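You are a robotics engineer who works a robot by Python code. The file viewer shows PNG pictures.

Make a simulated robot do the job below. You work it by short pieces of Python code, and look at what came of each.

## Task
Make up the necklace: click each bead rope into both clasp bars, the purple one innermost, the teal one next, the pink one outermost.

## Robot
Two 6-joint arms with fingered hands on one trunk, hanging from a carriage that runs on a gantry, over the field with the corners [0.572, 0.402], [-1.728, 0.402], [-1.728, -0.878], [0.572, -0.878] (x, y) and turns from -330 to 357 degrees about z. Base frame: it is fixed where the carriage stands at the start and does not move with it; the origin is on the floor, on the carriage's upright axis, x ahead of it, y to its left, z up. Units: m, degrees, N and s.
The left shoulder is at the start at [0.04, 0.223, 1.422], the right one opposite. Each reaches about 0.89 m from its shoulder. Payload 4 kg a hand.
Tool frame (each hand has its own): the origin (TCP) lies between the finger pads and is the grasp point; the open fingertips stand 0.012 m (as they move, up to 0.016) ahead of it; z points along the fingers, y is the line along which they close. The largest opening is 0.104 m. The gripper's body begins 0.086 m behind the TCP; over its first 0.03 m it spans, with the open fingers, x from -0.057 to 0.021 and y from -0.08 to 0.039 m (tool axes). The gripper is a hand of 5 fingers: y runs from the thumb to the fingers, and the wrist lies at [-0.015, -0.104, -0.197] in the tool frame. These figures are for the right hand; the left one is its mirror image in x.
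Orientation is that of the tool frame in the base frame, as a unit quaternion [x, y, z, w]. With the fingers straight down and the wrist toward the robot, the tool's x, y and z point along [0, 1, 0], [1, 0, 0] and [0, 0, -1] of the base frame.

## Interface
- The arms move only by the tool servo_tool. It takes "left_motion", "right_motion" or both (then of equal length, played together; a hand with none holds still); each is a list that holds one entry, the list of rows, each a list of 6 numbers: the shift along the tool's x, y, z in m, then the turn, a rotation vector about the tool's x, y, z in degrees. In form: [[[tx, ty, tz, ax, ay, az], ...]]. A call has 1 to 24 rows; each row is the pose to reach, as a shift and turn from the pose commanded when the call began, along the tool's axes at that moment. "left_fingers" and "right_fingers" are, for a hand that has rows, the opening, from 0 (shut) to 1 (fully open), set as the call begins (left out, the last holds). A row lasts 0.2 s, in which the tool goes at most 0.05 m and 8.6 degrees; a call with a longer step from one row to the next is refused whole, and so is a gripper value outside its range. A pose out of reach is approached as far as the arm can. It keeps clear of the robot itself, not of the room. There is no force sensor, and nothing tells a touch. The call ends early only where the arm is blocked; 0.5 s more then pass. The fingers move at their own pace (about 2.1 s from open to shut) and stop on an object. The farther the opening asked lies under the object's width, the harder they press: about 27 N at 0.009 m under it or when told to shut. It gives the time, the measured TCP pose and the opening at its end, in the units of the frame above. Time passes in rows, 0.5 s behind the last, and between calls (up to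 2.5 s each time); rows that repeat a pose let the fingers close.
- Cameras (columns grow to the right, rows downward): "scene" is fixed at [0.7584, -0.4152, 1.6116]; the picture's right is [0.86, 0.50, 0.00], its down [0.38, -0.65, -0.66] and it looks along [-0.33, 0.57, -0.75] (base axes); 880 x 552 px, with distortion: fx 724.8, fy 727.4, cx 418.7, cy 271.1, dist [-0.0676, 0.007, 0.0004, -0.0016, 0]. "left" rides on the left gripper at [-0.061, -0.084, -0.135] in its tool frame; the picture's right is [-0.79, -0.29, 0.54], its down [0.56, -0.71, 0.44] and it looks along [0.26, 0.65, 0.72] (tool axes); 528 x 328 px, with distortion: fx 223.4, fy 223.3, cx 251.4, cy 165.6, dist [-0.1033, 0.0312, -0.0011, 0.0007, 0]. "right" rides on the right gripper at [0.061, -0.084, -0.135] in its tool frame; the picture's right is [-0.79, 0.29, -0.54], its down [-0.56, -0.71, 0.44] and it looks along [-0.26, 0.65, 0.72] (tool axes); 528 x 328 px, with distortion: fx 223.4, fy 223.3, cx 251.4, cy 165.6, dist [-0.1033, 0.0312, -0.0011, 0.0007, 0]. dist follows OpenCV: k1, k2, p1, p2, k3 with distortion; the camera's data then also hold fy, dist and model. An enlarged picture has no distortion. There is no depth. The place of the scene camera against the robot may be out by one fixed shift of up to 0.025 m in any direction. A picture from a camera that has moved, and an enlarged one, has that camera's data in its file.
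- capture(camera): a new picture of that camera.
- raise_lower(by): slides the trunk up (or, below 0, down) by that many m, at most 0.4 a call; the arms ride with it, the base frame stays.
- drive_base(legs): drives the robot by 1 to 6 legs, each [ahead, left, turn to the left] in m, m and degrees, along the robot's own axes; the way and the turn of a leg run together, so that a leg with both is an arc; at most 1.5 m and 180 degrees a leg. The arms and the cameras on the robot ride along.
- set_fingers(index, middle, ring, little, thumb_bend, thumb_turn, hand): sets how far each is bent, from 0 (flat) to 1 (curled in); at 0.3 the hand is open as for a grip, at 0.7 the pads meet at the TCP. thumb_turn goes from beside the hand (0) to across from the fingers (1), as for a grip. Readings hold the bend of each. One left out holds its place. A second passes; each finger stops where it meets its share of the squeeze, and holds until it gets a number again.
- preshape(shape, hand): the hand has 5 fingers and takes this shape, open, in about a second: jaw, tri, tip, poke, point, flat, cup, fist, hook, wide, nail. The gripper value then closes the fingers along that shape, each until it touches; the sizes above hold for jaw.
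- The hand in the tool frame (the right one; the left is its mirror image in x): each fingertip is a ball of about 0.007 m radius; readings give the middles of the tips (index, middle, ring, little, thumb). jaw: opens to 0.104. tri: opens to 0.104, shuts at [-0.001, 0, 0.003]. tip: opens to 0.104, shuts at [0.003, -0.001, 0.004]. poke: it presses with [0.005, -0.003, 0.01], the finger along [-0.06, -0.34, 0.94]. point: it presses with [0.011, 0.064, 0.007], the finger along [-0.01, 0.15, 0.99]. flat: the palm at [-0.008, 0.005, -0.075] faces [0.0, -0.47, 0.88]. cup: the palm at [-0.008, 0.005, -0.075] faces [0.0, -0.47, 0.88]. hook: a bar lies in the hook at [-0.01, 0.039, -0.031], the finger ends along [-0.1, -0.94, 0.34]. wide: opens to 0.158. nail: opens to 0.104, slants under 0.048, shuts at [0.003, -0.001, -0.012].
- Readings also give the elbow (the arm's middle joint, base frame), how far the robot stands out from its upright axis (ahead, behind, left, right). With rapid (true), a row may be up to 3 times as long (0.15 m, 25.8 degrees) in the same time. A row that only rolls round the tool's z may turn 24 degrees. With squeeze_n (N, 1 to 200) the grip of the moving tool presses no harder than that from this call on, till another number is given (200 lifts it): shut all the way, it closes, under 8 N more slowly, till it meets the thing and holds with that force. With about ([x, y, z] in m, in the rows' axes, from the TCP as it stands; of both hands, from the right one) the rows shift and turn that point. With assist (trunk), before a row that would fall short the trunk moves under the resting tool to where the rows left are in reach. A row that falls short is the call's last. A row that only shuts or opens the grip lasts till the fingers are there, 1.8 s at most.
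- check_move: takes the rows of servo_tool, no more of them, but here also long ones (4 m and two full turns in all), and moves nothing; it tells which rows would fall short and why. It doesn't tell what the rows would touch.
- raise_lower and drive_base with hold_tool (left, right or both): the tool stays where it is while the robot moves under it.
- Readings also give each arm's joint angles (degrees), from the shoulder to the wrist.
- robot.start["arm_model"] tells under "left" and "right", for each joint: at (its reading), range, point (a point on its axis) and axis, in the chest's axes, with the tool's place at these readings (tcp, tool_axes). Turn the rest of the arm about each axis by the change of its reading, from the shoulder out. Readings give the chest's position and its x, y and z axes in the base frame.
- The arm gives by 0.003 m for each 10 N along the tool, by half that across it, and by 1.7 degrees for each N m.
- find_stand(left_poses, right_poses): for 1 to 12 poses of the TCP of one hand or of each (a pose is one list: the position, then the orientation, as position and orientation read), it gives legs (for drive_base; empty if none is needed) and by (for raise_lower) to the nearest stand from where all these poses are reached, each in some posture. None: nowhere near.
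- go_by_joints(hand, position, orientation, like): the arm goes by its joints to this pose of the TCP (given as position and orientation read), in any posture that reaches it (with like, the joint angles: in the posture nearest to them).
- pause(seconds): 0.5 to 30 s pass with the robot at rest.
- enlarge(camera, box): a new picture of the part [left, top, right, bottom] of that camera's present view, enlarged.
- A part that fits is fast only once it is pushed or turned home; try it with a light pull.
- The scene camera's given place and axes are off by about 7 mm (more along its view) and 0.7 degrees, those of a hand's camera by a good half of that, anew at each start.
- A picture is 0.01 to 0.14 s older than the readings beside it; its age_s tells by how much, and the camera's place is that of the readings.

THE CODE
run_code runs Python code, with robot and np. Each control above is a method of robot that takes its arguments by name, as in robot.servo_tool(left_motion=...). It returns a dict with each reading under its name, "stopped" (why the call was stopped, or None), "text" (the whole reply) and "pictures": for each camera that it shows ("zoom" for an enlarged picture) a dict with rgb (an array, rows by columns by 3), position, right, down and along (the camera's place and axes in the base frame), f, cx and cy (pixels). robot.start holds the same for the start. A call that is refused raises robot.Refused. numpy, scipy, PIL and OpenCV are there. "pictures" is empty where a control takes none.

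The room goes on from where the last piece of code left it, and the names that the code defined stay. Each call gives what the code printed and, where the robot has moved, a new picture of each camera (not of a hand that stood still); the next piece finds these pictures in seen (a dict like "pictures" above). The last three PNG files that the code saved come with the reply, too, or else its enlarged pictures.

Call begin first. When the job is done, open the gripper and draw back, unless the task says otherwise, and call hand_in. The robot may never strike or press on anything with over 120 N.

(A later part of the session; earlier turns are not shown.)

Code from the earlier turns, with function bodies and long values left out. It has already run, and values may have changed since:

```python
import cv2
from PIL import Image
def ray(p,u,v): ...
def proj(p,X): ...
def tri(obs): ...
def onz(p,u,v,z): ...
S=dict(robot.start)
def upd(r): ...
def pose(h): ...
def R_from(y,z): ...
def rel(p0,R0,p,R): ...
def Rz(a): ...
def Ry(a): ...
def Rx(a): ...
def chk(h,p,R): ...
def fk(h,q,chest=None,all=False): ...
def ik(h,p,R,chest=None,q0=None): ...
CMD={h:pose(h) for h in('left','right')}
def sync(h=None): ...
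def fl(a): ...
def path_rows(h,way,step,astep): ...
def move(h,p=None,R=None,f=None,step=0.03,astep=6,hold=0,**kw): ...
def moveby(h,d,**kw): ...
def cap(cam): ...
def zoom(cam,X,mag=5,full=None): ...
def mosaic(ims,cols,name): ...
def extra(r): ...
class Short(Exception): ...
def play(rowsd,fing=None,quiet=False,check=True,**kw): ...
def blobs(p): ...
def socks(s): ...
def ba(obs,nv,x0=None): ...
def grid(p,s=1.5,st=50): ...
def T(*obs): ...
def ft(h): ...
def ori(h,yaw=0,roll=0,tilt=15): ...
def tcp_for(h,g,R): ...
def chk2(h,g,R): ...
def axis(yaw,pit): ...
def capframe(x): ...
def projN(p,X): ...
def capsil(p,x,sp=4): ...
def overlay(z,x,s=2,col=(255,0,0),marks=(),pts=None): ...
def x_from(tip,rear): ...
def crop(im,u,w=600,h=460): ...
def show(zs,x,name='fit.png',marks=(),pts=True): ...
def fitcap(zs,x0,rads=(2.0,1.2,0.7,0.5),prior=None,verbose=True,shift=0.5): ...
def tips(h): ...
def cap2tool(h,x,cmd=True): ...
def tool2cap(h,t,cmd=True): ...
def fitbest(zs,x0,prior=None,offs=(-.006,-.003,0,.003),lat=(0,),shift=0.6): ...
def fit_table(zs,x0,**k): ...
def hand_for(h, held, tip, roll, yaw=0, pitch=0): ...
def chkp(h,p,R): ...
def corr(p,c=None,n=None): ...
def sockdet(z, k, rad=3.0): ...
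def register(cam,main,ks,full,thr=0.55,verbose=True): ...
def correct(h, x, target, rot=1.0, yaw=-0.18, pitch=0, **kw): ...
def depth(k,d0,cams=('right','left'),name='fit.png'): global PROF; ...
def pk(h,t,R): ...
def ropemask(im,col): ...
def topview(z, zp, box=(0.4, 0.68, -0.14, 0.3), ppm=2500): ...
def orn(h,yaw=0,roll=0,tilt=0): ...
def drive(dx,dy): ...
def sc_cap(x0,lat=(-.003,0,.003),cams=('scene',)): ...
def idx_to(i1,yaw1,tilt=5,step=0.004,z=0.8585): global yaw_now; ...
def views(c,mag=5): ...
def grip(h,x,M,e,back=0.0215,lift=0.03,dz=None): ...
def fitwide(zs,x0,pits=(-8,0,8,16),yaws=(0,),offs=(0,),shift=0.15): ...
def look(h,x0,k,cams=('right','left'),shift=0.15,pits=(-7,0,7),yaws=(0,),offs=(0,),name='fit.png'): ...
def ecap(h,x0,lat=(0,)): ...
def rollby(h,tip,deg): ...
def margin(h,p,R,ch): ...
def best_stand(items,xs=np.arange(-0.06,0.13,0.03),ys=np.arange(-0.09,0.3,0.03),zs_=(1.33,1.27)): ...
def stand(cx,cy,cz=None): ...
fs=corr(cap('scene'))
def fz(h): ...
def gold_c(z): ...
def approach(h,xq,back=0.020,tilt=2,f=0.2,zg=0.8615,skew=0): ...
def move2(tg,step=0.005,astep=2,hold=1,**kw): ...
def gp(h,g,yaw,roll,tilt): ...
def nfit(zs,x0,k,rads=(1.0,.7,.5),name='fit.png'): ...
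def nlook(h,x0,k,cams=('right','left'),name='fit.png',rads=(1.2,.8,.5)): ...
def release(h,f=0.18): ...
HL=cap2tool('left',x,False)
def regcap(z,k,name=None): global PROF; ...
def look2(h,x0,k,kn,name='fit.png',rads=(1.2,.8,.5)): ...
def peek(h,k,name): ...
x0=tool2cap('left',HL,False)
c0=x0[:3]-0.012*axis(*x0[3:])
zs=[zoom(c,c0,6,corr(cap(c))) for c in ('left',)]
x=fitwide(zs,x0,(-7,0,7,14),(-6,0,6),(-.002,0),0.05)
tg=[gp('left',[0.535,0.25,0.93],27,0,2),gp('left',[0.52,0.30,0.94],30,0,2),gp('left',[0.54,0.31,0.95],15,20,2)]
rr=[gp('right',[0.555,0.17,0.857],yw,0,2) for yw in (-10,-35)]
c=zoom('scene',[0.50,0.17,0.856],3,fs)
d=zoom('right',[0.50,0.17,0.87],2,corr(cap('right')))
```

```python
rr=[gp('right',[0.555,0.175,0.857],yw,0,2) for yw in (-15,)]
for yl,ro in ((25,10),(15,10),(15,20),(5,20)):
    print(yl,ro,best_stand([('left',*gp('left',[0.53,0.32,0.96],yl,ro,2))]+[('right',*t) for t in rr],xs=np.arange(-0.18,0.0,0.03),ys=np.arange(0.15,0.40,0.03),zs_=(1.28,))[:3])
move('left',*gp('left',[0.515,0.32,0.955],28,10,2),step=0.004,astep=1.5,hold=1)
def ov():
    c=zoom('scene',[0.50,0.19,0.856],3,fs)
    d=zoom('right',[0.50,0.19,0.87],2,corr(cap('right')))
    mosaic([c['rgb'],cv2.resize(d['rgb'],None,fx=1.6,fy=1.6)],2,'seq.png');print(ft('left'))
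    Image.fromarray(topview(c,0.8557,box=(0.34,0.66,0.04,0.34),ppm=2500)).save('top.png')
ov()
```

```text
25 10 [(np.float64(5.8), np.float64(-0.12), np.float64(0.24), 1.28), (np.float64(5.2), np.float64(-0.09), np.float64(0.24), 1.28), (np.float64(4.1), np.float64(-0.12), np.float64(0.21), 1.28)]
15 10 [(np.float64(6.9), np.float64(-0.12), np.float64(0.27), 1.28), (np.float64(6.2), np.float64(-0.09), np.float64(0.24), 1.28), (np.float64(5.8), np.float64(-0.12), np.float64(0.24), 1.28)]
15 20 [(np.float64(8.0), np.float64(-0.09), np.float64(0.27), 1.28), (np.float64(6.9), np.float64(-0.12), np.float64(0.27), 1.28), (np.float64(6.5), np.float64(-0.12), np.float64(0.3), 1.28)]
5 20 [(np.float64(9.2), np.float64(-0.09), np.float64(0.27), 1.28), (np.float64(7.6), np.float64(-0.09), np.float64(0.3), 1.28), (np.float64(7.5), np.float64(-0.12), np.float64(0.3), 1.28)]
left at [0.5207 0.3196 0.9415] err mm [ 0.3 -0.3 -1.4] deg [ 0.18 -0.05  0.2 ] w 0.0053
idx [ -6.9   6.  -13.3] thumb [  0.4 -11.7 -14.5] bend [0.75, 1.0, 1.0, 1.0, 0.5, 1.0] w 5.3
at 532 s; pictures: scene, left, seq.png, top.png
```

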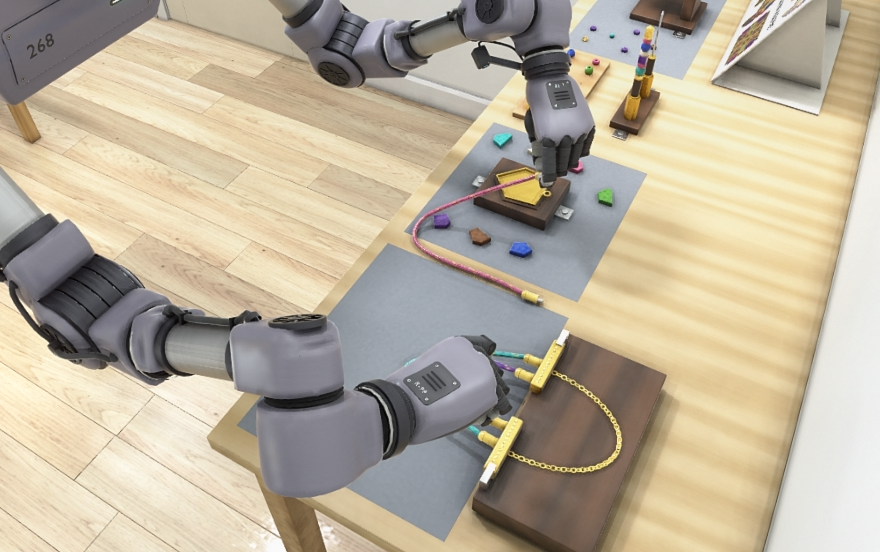

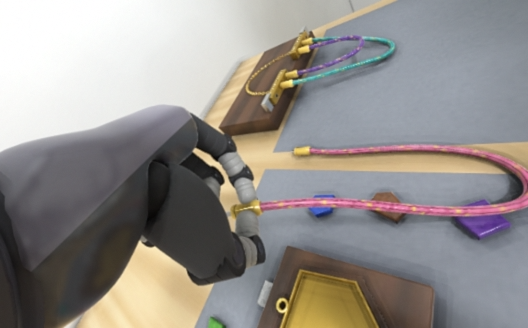

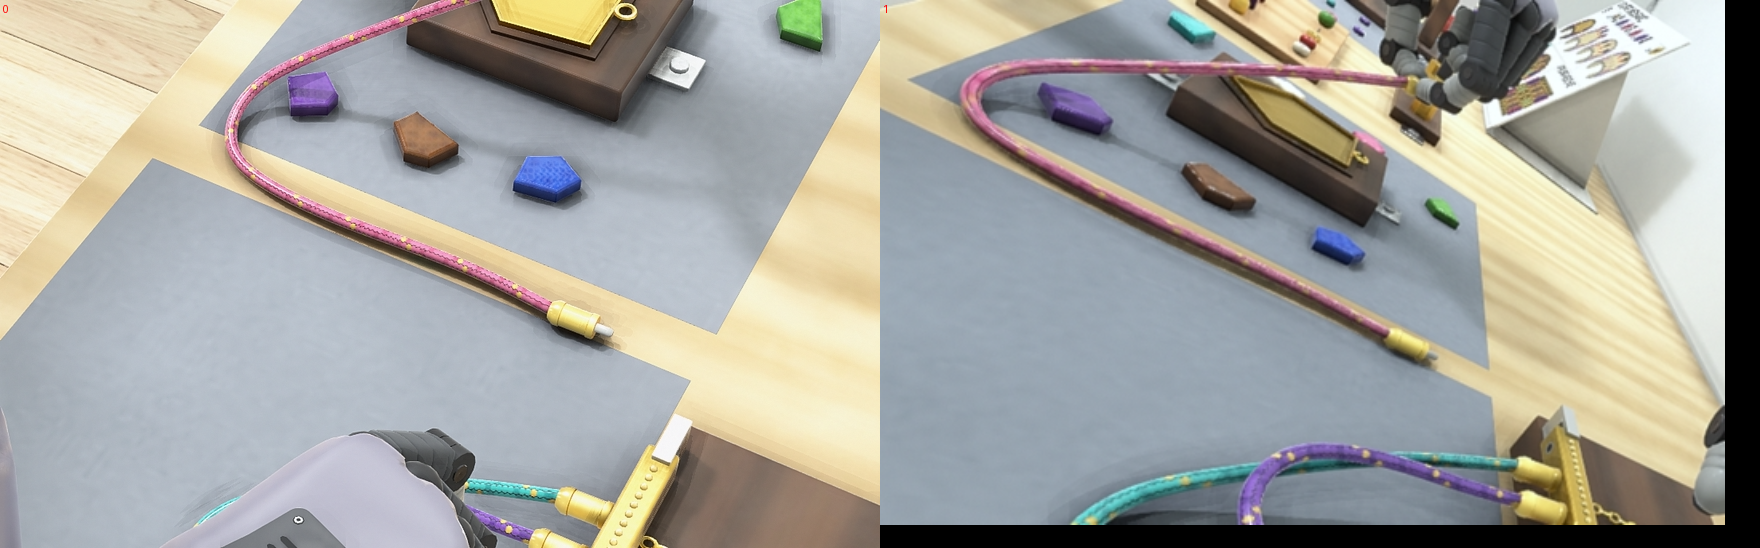

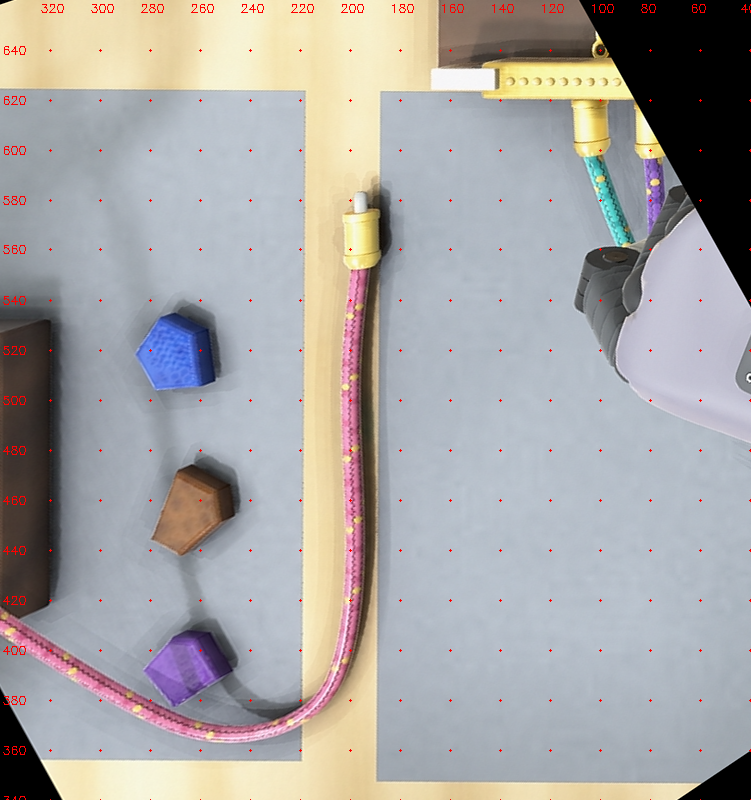

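```python
xPR,zs=sc_cap(np.array([0.584,0.196,0.8557,np.radians(2),0]),cams=('scene','right','left'));show(zs,xPR)
g=xPR[:3]-0.02*axis(xPR[3],0)
for yr,tl in ((0,2),(-4,2),(0,6)):
  for gl,yl,ro in (([0.515,0.32,0.955],28,10),([0.525,0.315,0.955],20,20),([0.54,0.31,0.955],15,22)):
    it=[('left',*gp('left',gl,yl,ro,2)),('right',*gp('right',[g[0],g[1],0.857],yr,0,tl)),('right',*gp('right',[g[0],g[1],0.92],yr,0,tl))]
    print(yr,tl,yl,ro,[tuple(float(v) for v in b) for b in best_stand(it,xs=np.arange(-0.15,-0.02,0.03),ys=np.arange(0.24,0.40,0.02),zs_=(1.28,))[:2]])
```

```text
tip [0.577  0.1941 0.8561] yaw 0.2 pitch 0.1 n [34, 40, 6] med mm 0.11 dr 0.05 shift [[0.01, -1.0], [-0.16, 0.92], [-0.16, -0.2]]
0 2 28 10 [(2.7, -0.09, 0.24, 1.28), (-0.2, -0.06, 0.24, 1.28)]
0 2 20 20 [(6.3, -0.09, 0.26, 1.28), (6.3, -0.09, 0.24, 1.28)]
0 2 15 22 [(7.2, -0.09, 0.26, 1.28), (6.7, -0.09, 0.28, 1.28)]
-4 2 28 10 [(2.7, -0.09, 0.24, 1.28), (-0.2, -0.06, 0.24, 1.28)]
-4 2 20 20 [(6.3, -0.09, 0.26, 1.28), (6.1, -0.09, 0.24, 1.28)]
-4 2 15 22 [(8.1, -0.09, 0.26, 1.28), (6.7, -0.09, 0.28, 1.28)]
0 6 28 10 [(2.7, -0.09, 0.24, 1.28), (0.0, -0.12, 0.28, 1.28)]
0 6 20 20 [(6.3, -0.09, 0.26, 1.28), (5.7, -0.09, 0.24, 1.28)]
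0 6 15 22 [(7.7, -0.09, 0.26, 1.28), (6.7, -0.09, 0.28, 1.28)]
at 535 s; pictures: fit.png
```

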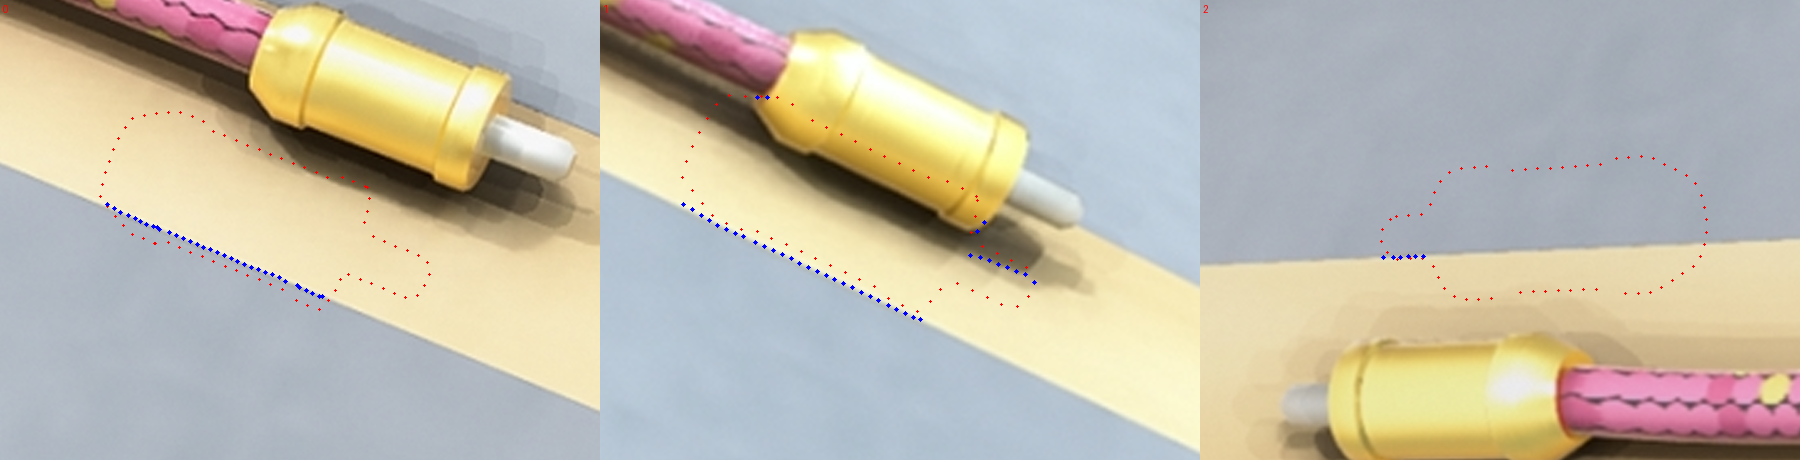

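```python
move('left',*gp('left',[0.53,0.305,0.948],17,20,2),step=0.003,astep=1.5,hold=1)
move('right',*gp('right',[0.575,0.06,0.98],-12,15,6),step=0.015,quiet=True)
stand(-0.09,0.25)
upd(robot.pause(seconds=3))
ov();print(S['chest position'])
```

```text
left at [0.5355 0.3014 0.937 ] err mm [-0.3 -0.5  0.4] deg [0.14 0.4  0.16] w 0.0052
Traceback (most recent call last):
  File "code144", line 2, in <module>
    move('right',*gp('right',[0.575,0.06,0.98],-12,15,6),step=0.015,quiet=True)
    ~~~~^^^^^^^^^^^^^^^^^^^^^^^^^^^^^^^^^^^^^^^^^^^^^^^^^^^^^^^^^^^^^^^^^^^^^^^
  File "code6", line 38, in move
    return play({h:rows},None if f is None else {h:f},**kw)
  File "code12", line 18, in play
    if 'fall short' in t: raise Short(t)
                          ^^^^^^^^^^^^^^
Short: right hand would fall short: row 8 (row 8: the arm would meet the robot's body; short by 0.01 m and 1.0 degrees; another posture of the arm reaches the last pose; with assist the robot looks for a place from which the rows are in reach)
right fingertips at the last pose, as now bent (base frame): [[0.579, 0.075, 0.984], [0.581, 0.043, 1.014], [0.593, 0.031, 1.02], [0.605, 0.02, 1.026], [0.571, 0.044, 0.976]]
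at 540 s; pictures: scene, left
```

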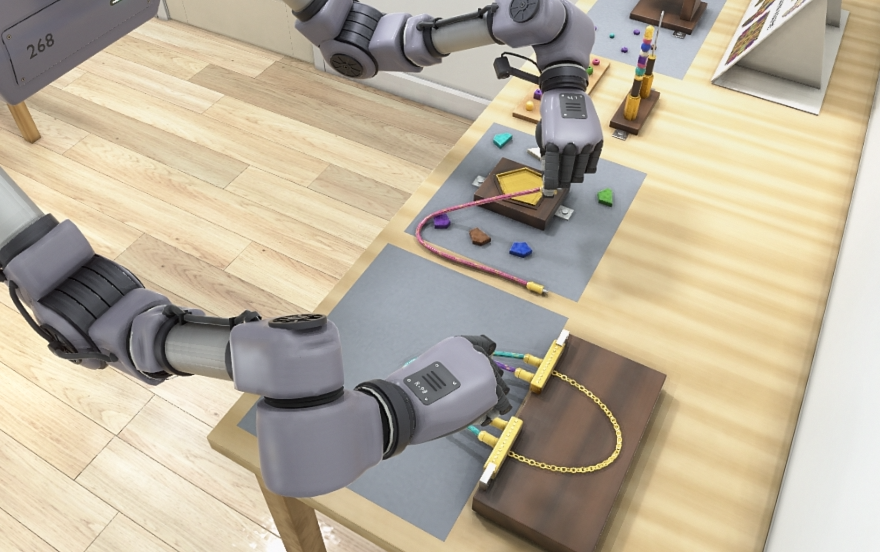

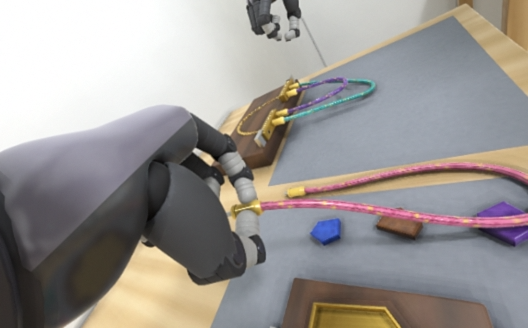

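```python
stand(-0.06,0.15)
move('right',*gp('right',[0.575,0.06,0.98],-12,15,6),step=0.015,quiet=True)
stand(-0.08,0.26)
upd(robot.pause(seconds=2))
ov();print(S['chest position'])
```

```text
[] [-0.0599, 0.1512, 1.28] [42.0, 13.1, 0.0, 71.3, 69.4, -85.4, -64.1] [27.2, 7.1, 0.0, 93.9, 53.9, -85.7, -44.3] {'left': array([-0.3,  0.2, -0.2]), 'right': array([-1.2, -1.1, -0.9])}
[] [-0.0787, 0.2597, 1.2815] [43.0, 8.4, 0.0, 74.8, 53.0, -88.4, -55.4] [30.7, -9.7, 0.0, 87.8, 37.3, -84.0, -46.3] {'left': array([-0.4,  2.1, -0.3]), 'right': array([-0.2,  0. ,  0.2])}
idx [ -7.5   7.2 -11.3] thumb [ -1.  -11.3 -14.2] bend [0.75, 1.0, 1.0, 1.0, 0.5, 1.0] w 5.1
[-0.0787, 0.26, 1.2815]
at 551 s; pictures: scene, right, seq.png, top.png
```

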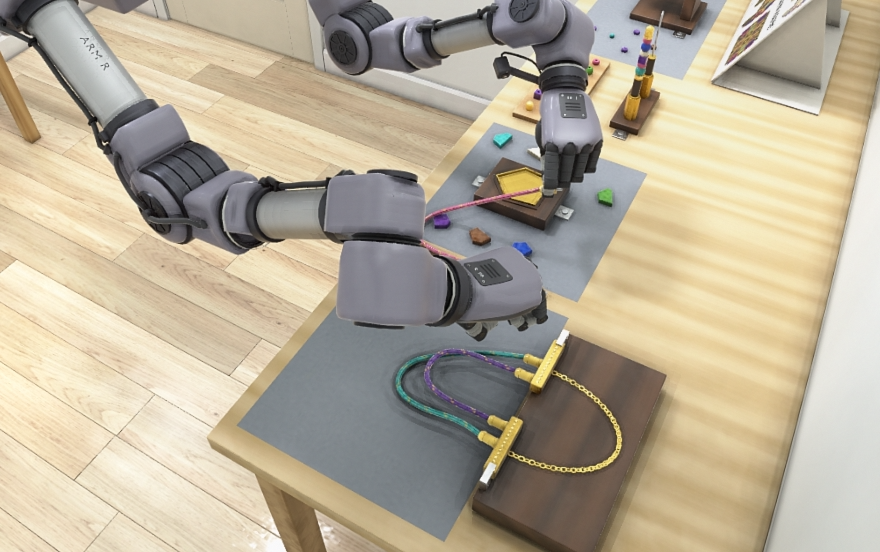

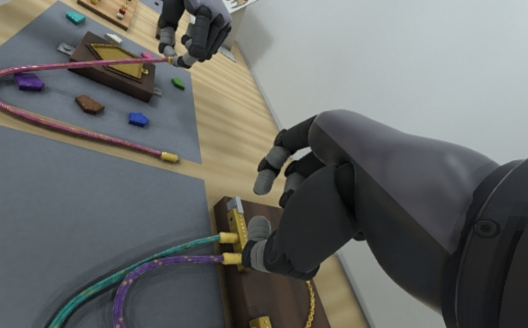

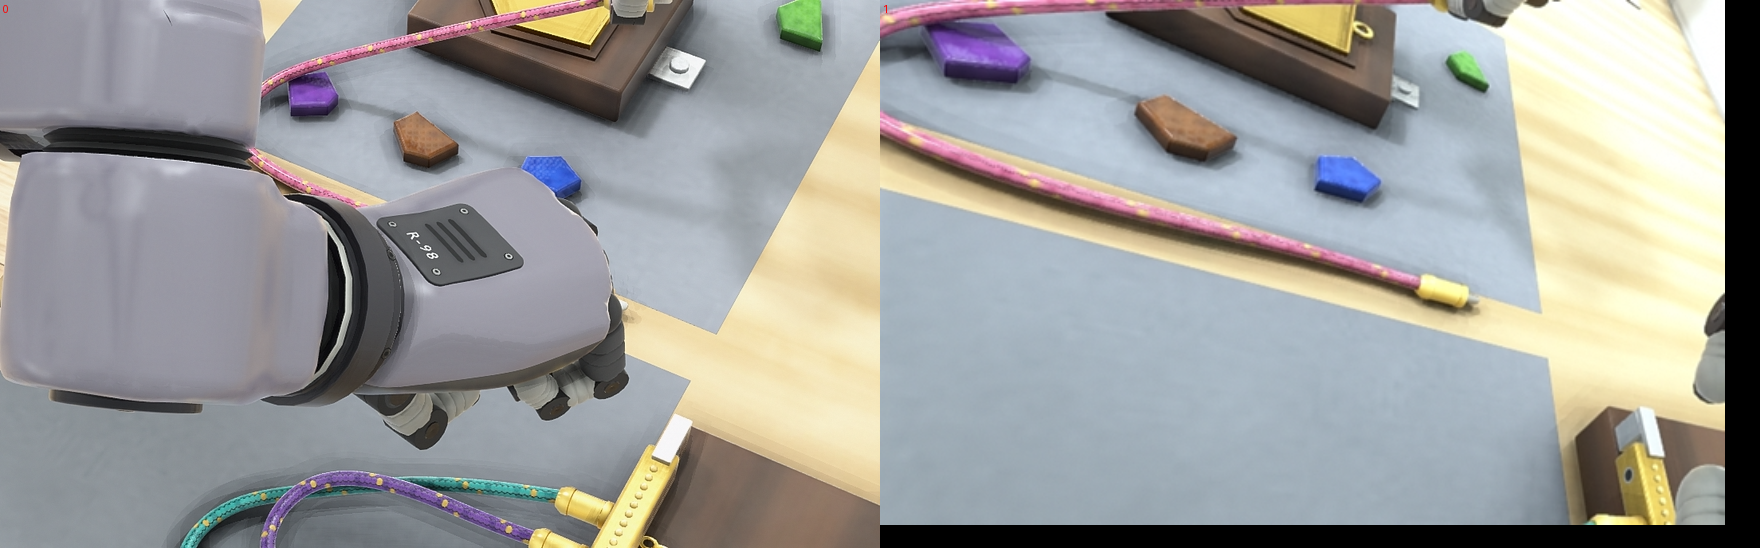

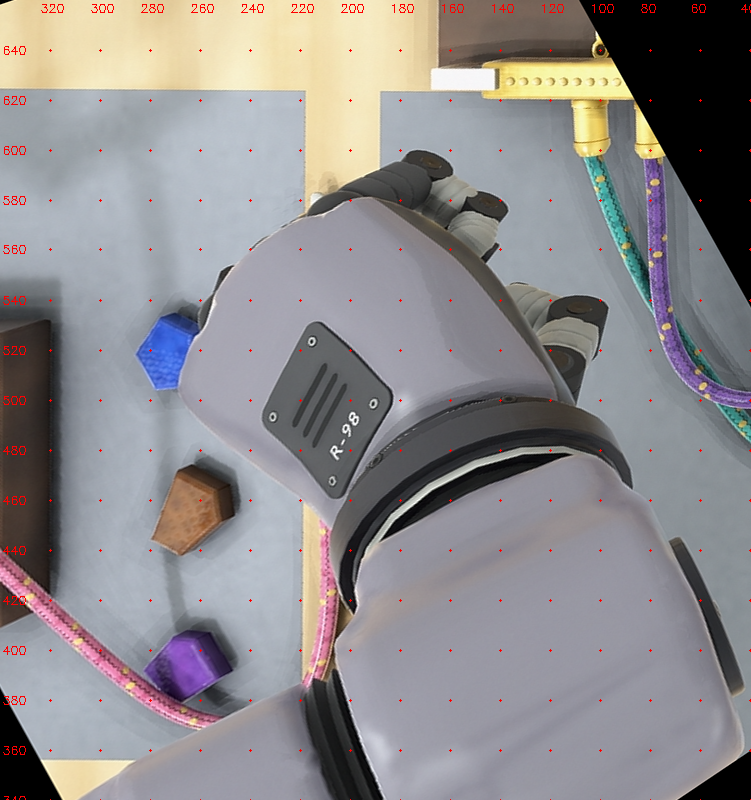

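```python
move('left',*gp('left',[0.528,0.303,0.948],15,33,2),step=0.003,astep=1.5,hold=1)
move('right',*gp('right',[0.565,0.13,0.945],-6,5,4),step=0.012,quiet=True,f=0.2)
upd(robot.pause(seconds=2))
zs=[zoom(c,np.array([0.57,0.21,0.856]),5,corr(cap(c))) for c in ('right','left')]
mosaic([overlay(z,None,1.5,marks=[np.array([0.584,0.214,0.8557])]) for z in zs],2,'a.png');print(ft('left'),ft('right'))
```

```text
left at [0.534  0.2961 0.9385] err mm [-0.4 -1.2  0.6] deg [-0.11 -0.19  0.2 ] w 0.0051
idx [ -7.5   7.2 -11.3] thumb [ -1.  -11.3 -14.2] bend [0.75, 1.0, 1.0, 1.0, 0.5, 1.0] w 5.1 idx [  6.2  16.3 -11.7] thumb [ -0.3 -19.  -13.1] bend [0.72, 0.93, 0.95, 0.96, 0.5, 1.0] w 20.4
at 558 s; pictures: scene, right, left, a.png
```

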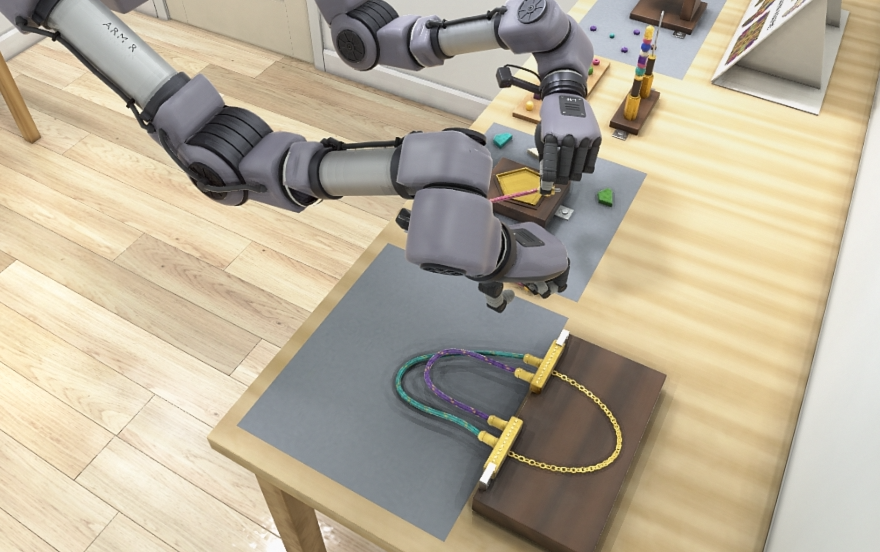

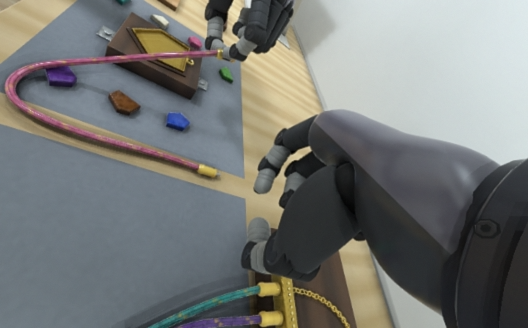

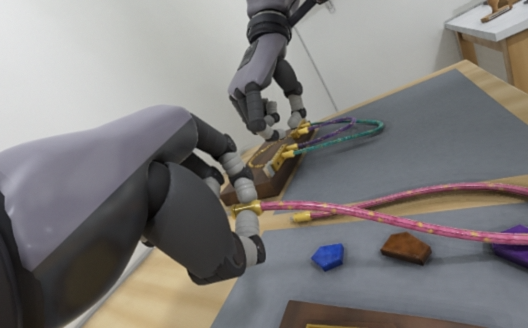

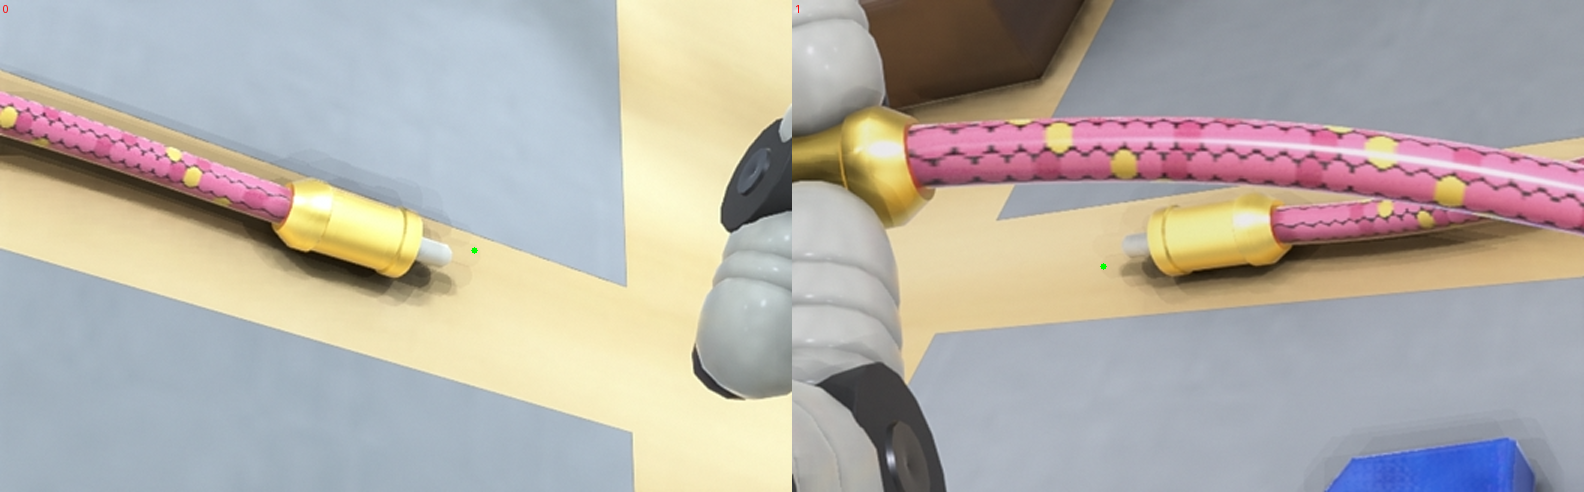

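```python
p1=corr(zs[0]);x0=x_from(onz(p1,450/1.5,256/1.5,0.8555),onz(p1,283/1.5,205/1.5,0.8555));print(x0)
xPR=fitwide(zs,x0,pits=(-4,0),offs=(-.002,0,.002),shift=0.7);show(zs,xPR)
g=xPR[:3]-0.02*axis(xPR[3],0)
for sk in (0,-4):
    for zz in (0.857,0.892):
        print(sk,zz,chk2('right',[g[0],g[1],zz],orn('right',np.degrees(xPR[3])+sk,0,2)))
print(S['right_joint angles'],S['left_joint angles'])
```

```text
[0.5795 0.2114 0.8555 0.0312 0.    ]
tip [0.5797 0.2103 0.8565] yaw 1.1 pitch 1.1 n [86, 74] med mm 0.10 dr -0.23 shift [[-0.81, -0.38], [-0.6, 0.1]]
0 0.857 ('every row is in reach', (array([ 47.9, -11.9,   0. ,  46.8,  26.5, -80.2, -71. ]), 0.0))
0 0.892 ('every row is in reach', (array([ 47.5, -12.4,   0. ,  53.9,  25.7, -86. , -67.8]), 0.0))
-4 0.857 ('every row is in reach', (array([ 45.8, -12.3,   0. ,  50.4,  24.8, -79.4, -67. ]), 0.0))
-4 0.892 ('every row is in reach', (array([ 45.7, -12.9,   0. ,  56.9,  23.9, -85. , -64.1]), 0.0))
[44.5, -3.6, 0.0, 69.2, 35.5, -92.4, -60.5] [28.0, -4.3, 0.0, 87.0, 55.7, -76.6, -50.4]
at 558 s; pictures: scene, fit.png
```

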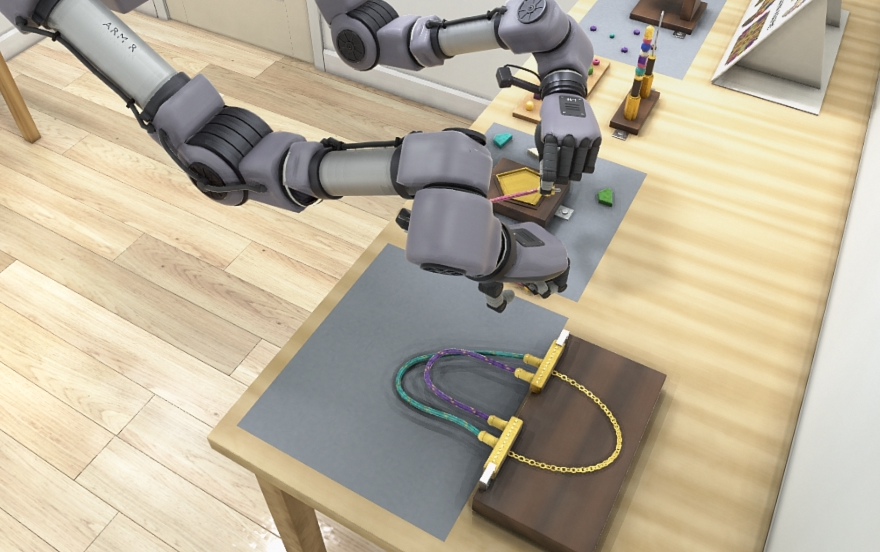

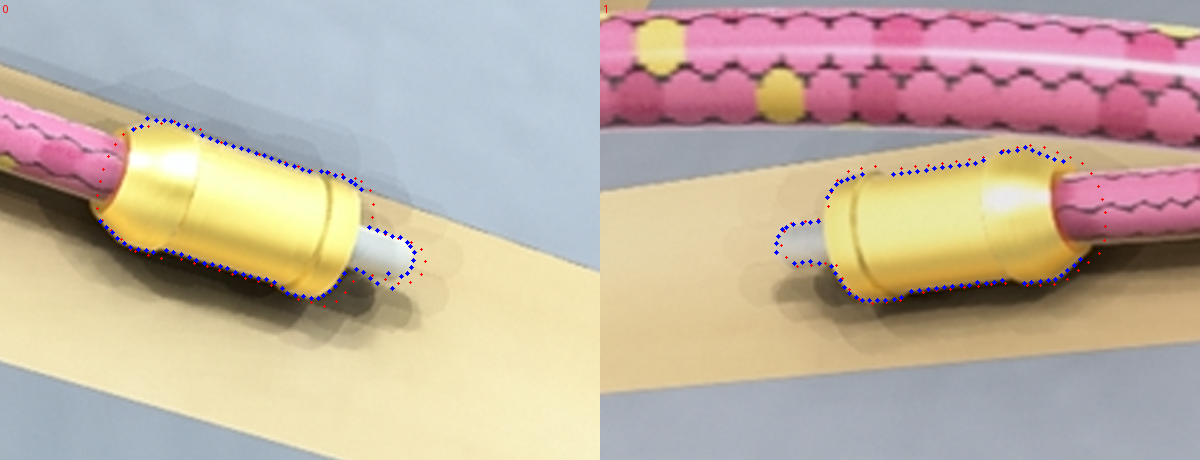

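```python
stand(-0.07,0.28)
move('right',*gp('right',[g[0],g[1]-0.03,0.893],0,0,2),step=0.01,astep=2,quiet=True)
move('right',*gp('right',[g[0],g[1],0.886],0,0,2),step=0.006,astep=2,hold=1)
a=zoom('scene',[0.56,0.25,0.93],4,fs);b=cap('left');c=cap('right')
mosaic([a['rgb'],cv2.resize(b['rgb'],None,fx=1.6,fy=1.6)],2,'a.png')
```

```text
[] [-0.0702, 0.2807, 1.2813] [42.8, -1.2, 0.0, 72.5, 37.8, -94.2, -60.3] [26.5, -7.4, 0.0, 88.9, 52.5, -76.9, -50.0] {'left': array([-0.2,  0.2, -0.3]), 'right': array([-0.2, -0.2, -0.3])}
right at [0.5636 0.2095 0.8714] err mm [-0.8 -0.9 -2.3] deg [0.22 0.01 0.11] w 0.0204
at 563 s; pictures: scene, right, a.png
```

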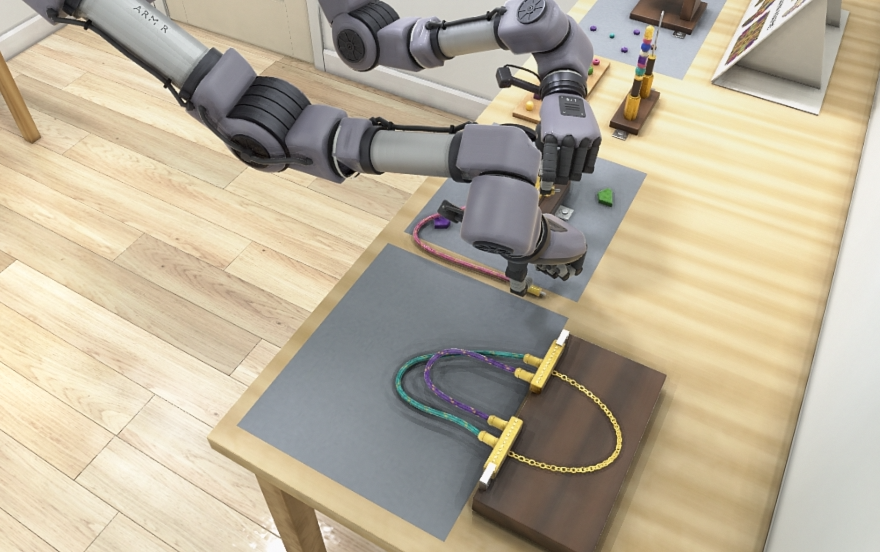

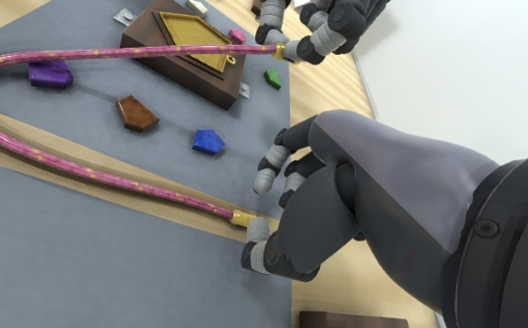

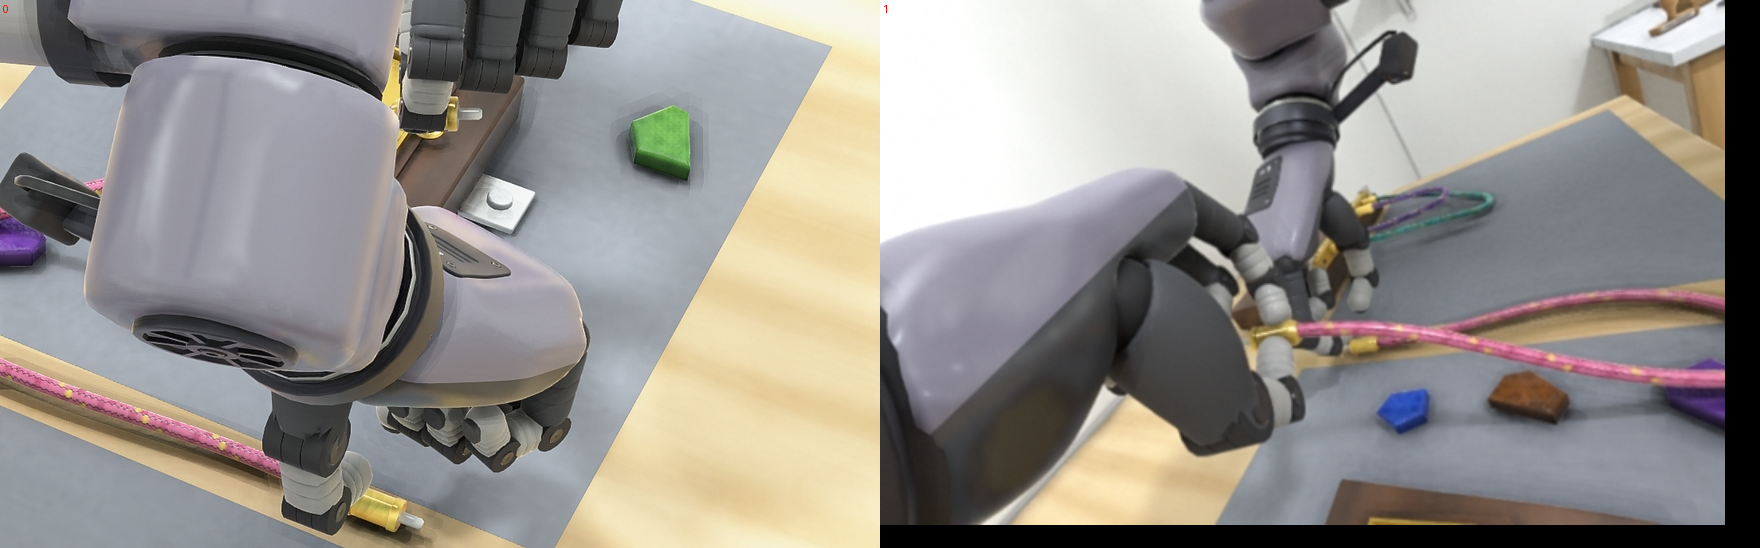

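```python
move('right',*gp('right',[g[0],g[1],0.8625],0,0,2),step=0.005,hold=1)
x,M,e=ecap('right',xPR,lat=(-.003,0,.003));print(CMD['right'][0])
```

```text
right at [0.5618 0.2094 0.85  ] err mm [-2.6 -1.  -0.2] deg [0.1  0.03 0.11] w 0.0204
tip [0.5791 0.2086 0.8552] yaw 1.0 pitch 0.2 n [106] med mm 0.06 dr -0.19 shift [[-0.01, 0.01]]
G in cap frame mm [-21.9   0.7   7.2] idx [  6.2  16.3 -11.7] thumb [ -0.3 -19.  -13.1] bend [0.72, 0.93, 0.95, 0.96, 0.5, 1.0] w 20.4
[0.5644 0.2104 0.8502]
at 564 s; pictures: scene, right, fit.png
```

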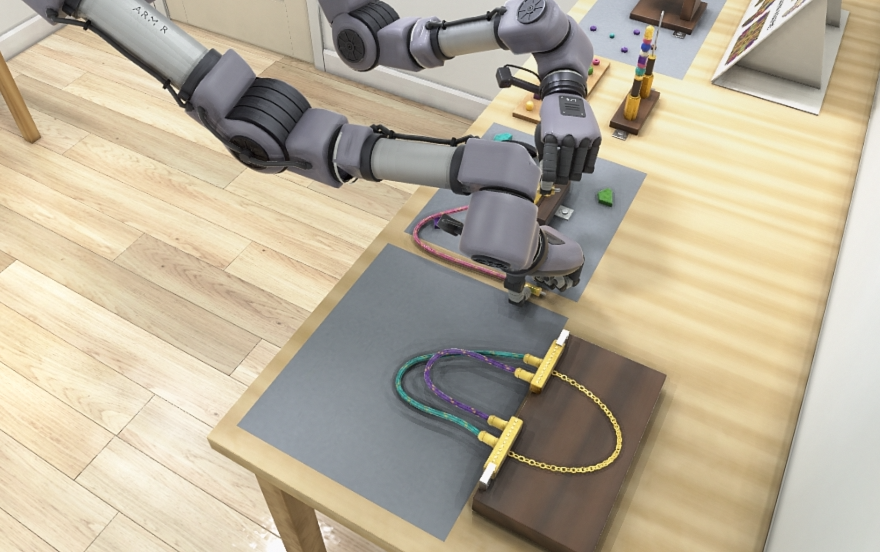

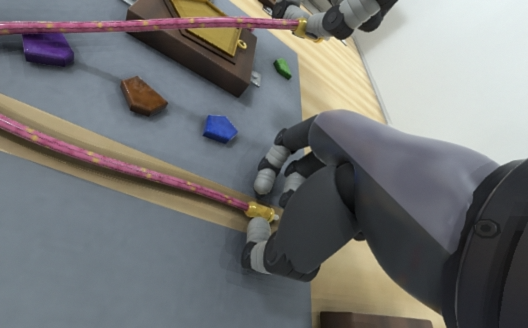

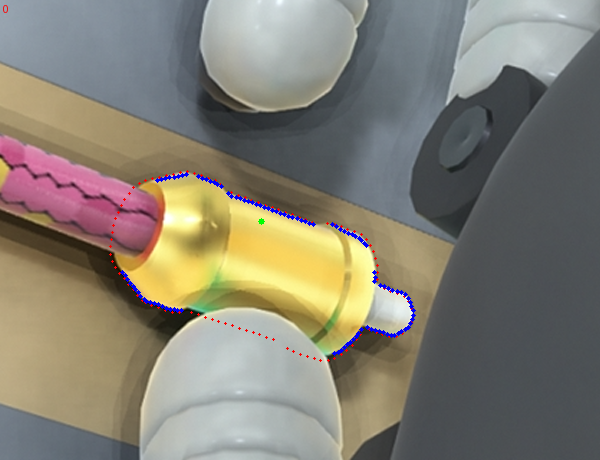

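```python
moveby('right',[0.0013,-0.0005,0],quiet=True)
moveby('right',[0,0,0.8445-CMD['right'][0][2]],step=0.0015,hold=1)
x,M,e=ecap('right',x,lat=(-.002,0,.002));print(CMD['right'][0])
```

```text
right at [0.5658 0.2091 0.8454] err mm [ 0.1 -0.8  0.9] deg [0.1  0.03 0.22] w 0.0209
tip [0.5794 0.2093 0.8554] yaw 1.0 pitch 0.3 n [119] med mm 0.05 dr -0.16 shift [[-0.0, 0.01]]
G in cap frame mm [-18.2  -0.4   2.5] idx [  6.2  16.3 -11.7] thumb [  0.4 -19.4 -12.9] bend [0.72, 0.93, 0.95, 0.96, 0.5, 1.0] w 20.9
[0.5657 0.2099 0.8445]
at 566 s; pictures: scene, right, fit.png
```

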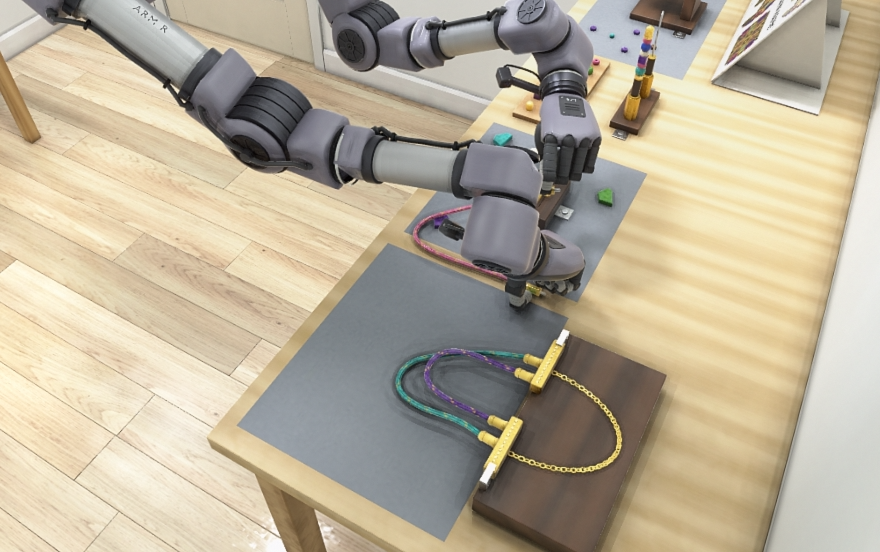

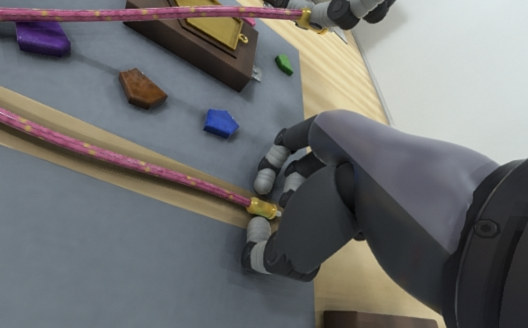

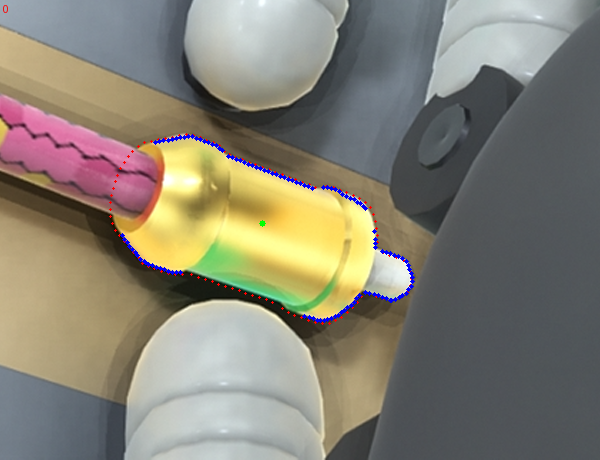

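```python
moveby('right',[-0.0015,0.0002,0.0015],quiet=True);moveby('right',[0,0,-0.0017],hold=1)
x,M,e=ecap('right',x,lat=(-.002,0,.002))
move('right',f=0,hold=3,squeeze_n=5);print(ft('right'));a=fz('right')
move('right',f=0,hold=4,squeeze_n=16);print(ft('right'));b=fz('right')
moveby('right',[0,-0.006,0.025],step=0.004,quiet=True)
move('right',*gp('right',[0.56,0.175,0.925],-4,6,2),step=0.005,astep=2,hold=1);print(ft('right'),ft('left'));c=fz('right')
mosaic([q['rgb'] for q in (a,b,c,fz('left'))],2,'seq.png')
```

```text
right at [0.5641 0.2095 0.8455] err mm [-0.1 -0.6  1.2] deg [0.1  0.03 0.22] w 0.0217
tip [0.5793 0.2081 0.8548] yaw 1.2 pitch -0.1 n [123] med mm 0.04 dr -0.18 shift [[-0.01, 0.01]]
G in cap frame mm [-19.8   1.3   3. ] idx [  6.2  16.3 -11.7] thumb [  1.5 -18.5 -12.8] bend [0.72, 0.93, 0.95, 0.96, 0.5, 1.0] w 21.7
right at [0.5628 0.2101 0.8447] err mm [-1.4  0.   0.4] deg [0.21 0.01 0.22] w 0.0076
idx [  7.1   7.3 -12.1] thumb [  0.9 -12.9 -13.4] bend [0.75, 0.97, 0.98, 0.99, 0.5, 1.0] w 7.6
right at [0.5626 0.2099 0.8442] err mm [-1.6 -0.2 -0.1] deg [0.22 0.01 0.11] w 0.0065
idx [  7.2   6.8 -12.6] thumb [  0.1 -10.9 -14.1] bend [0.75, 1.0, 1.0, 1.0, 0.5, 1.0] w 6.5
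right at [0.5649 0.1752 0.9126] err mm [ 0.1 -1.2 -0.2] deg [ 0.03 -0.04  0.12] w 0.0054
idx [  6.7   8.5 -11.9] thumb [  0.1 -11.3 -14. ] bend [0.75, 1.0, 1.0, 1.0, 0.5, 1.0] w 5.4 idx [ -7.5   7.2 -11.3] thumb [ -1.  -11.3 -14.2] bend [0.75, 1.0, 1.0, 1.0, 0.5, 1.0] w 5.0
at 574 s; pictures: scene, right, fit.png, seq.png
```

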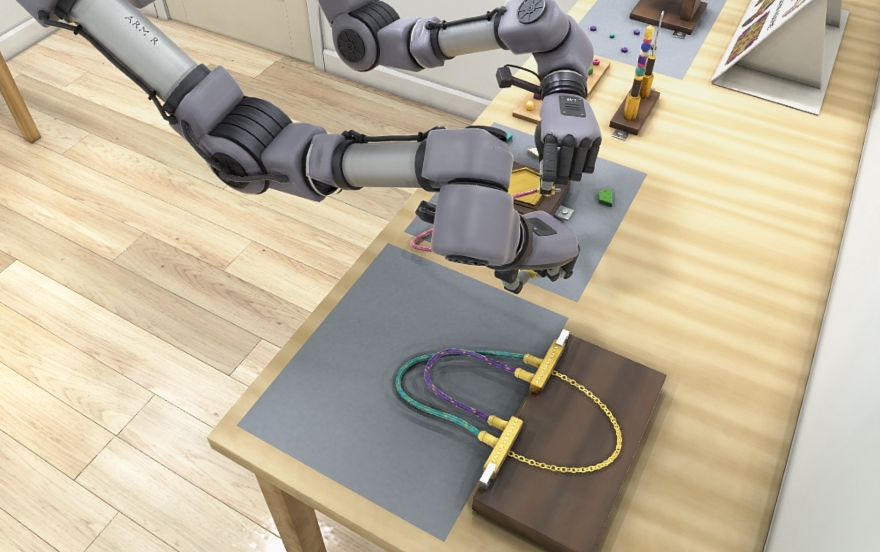

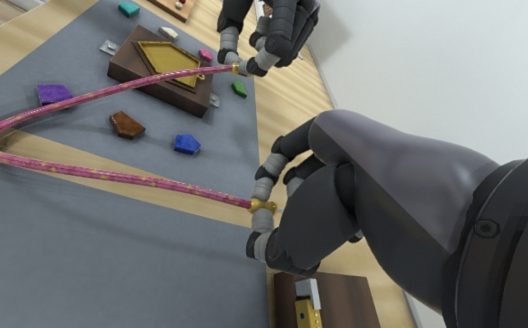

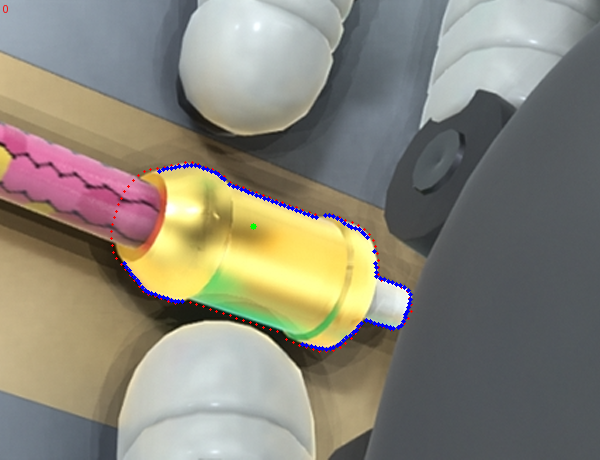

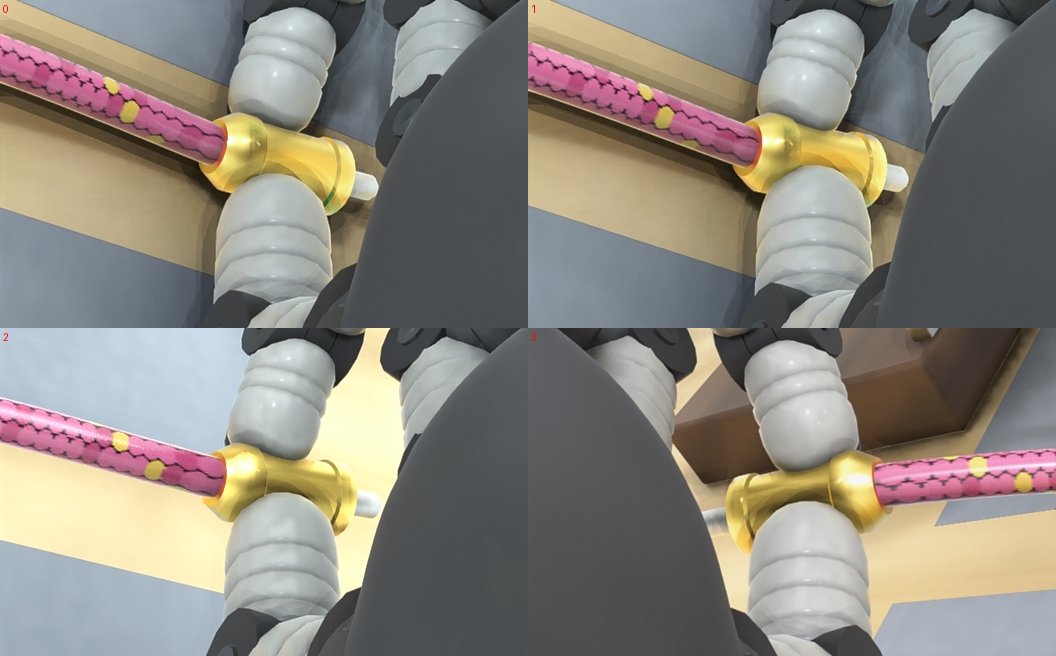

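```python
move2({'right':gp('right',[0.555,0.16,0.99],-6,22,4),'left':gp('left',[0.555,0.31,0.99],8,28,4)})
upd(robot.pause(seconds=1))
a=zoom('scene',[0.45,0.23,0.93],3,fs);b=cap('left');c=cap('right')
mosaic([a['rgb'],cv2.resize(b['rgb'],None,fx=1.6,fy=1.6)],2,'a.png');print(ft('right'),ft('left'))
```

```text
right at [0.5596 0.165  0.9785] err mm [-1.   0.5 -0.4] deg [-0.08  0.07  0.25] w 0.0054
left at [0.5604 0.3035 0.9813] err mm [-0.5 -1.1  1.8] deg [-0.23  0.13  0.15] w 0.0051
idx [  6.7   8.5 -11.9] thumb [  1.4 -11.4 -13.1] bend [0.75, 1.0, 1.0, 1.0, 0.51, 1.0] w 5.4 idx [ -7.5   7.2 -11.3] thumb [ -1.  -11.3 -14.2] bend [0.75, 1.0, 1.0, 1.0, 0.5, 1.0] w 5.1
at 578 s; pictures: scene, right, left, a.png
```

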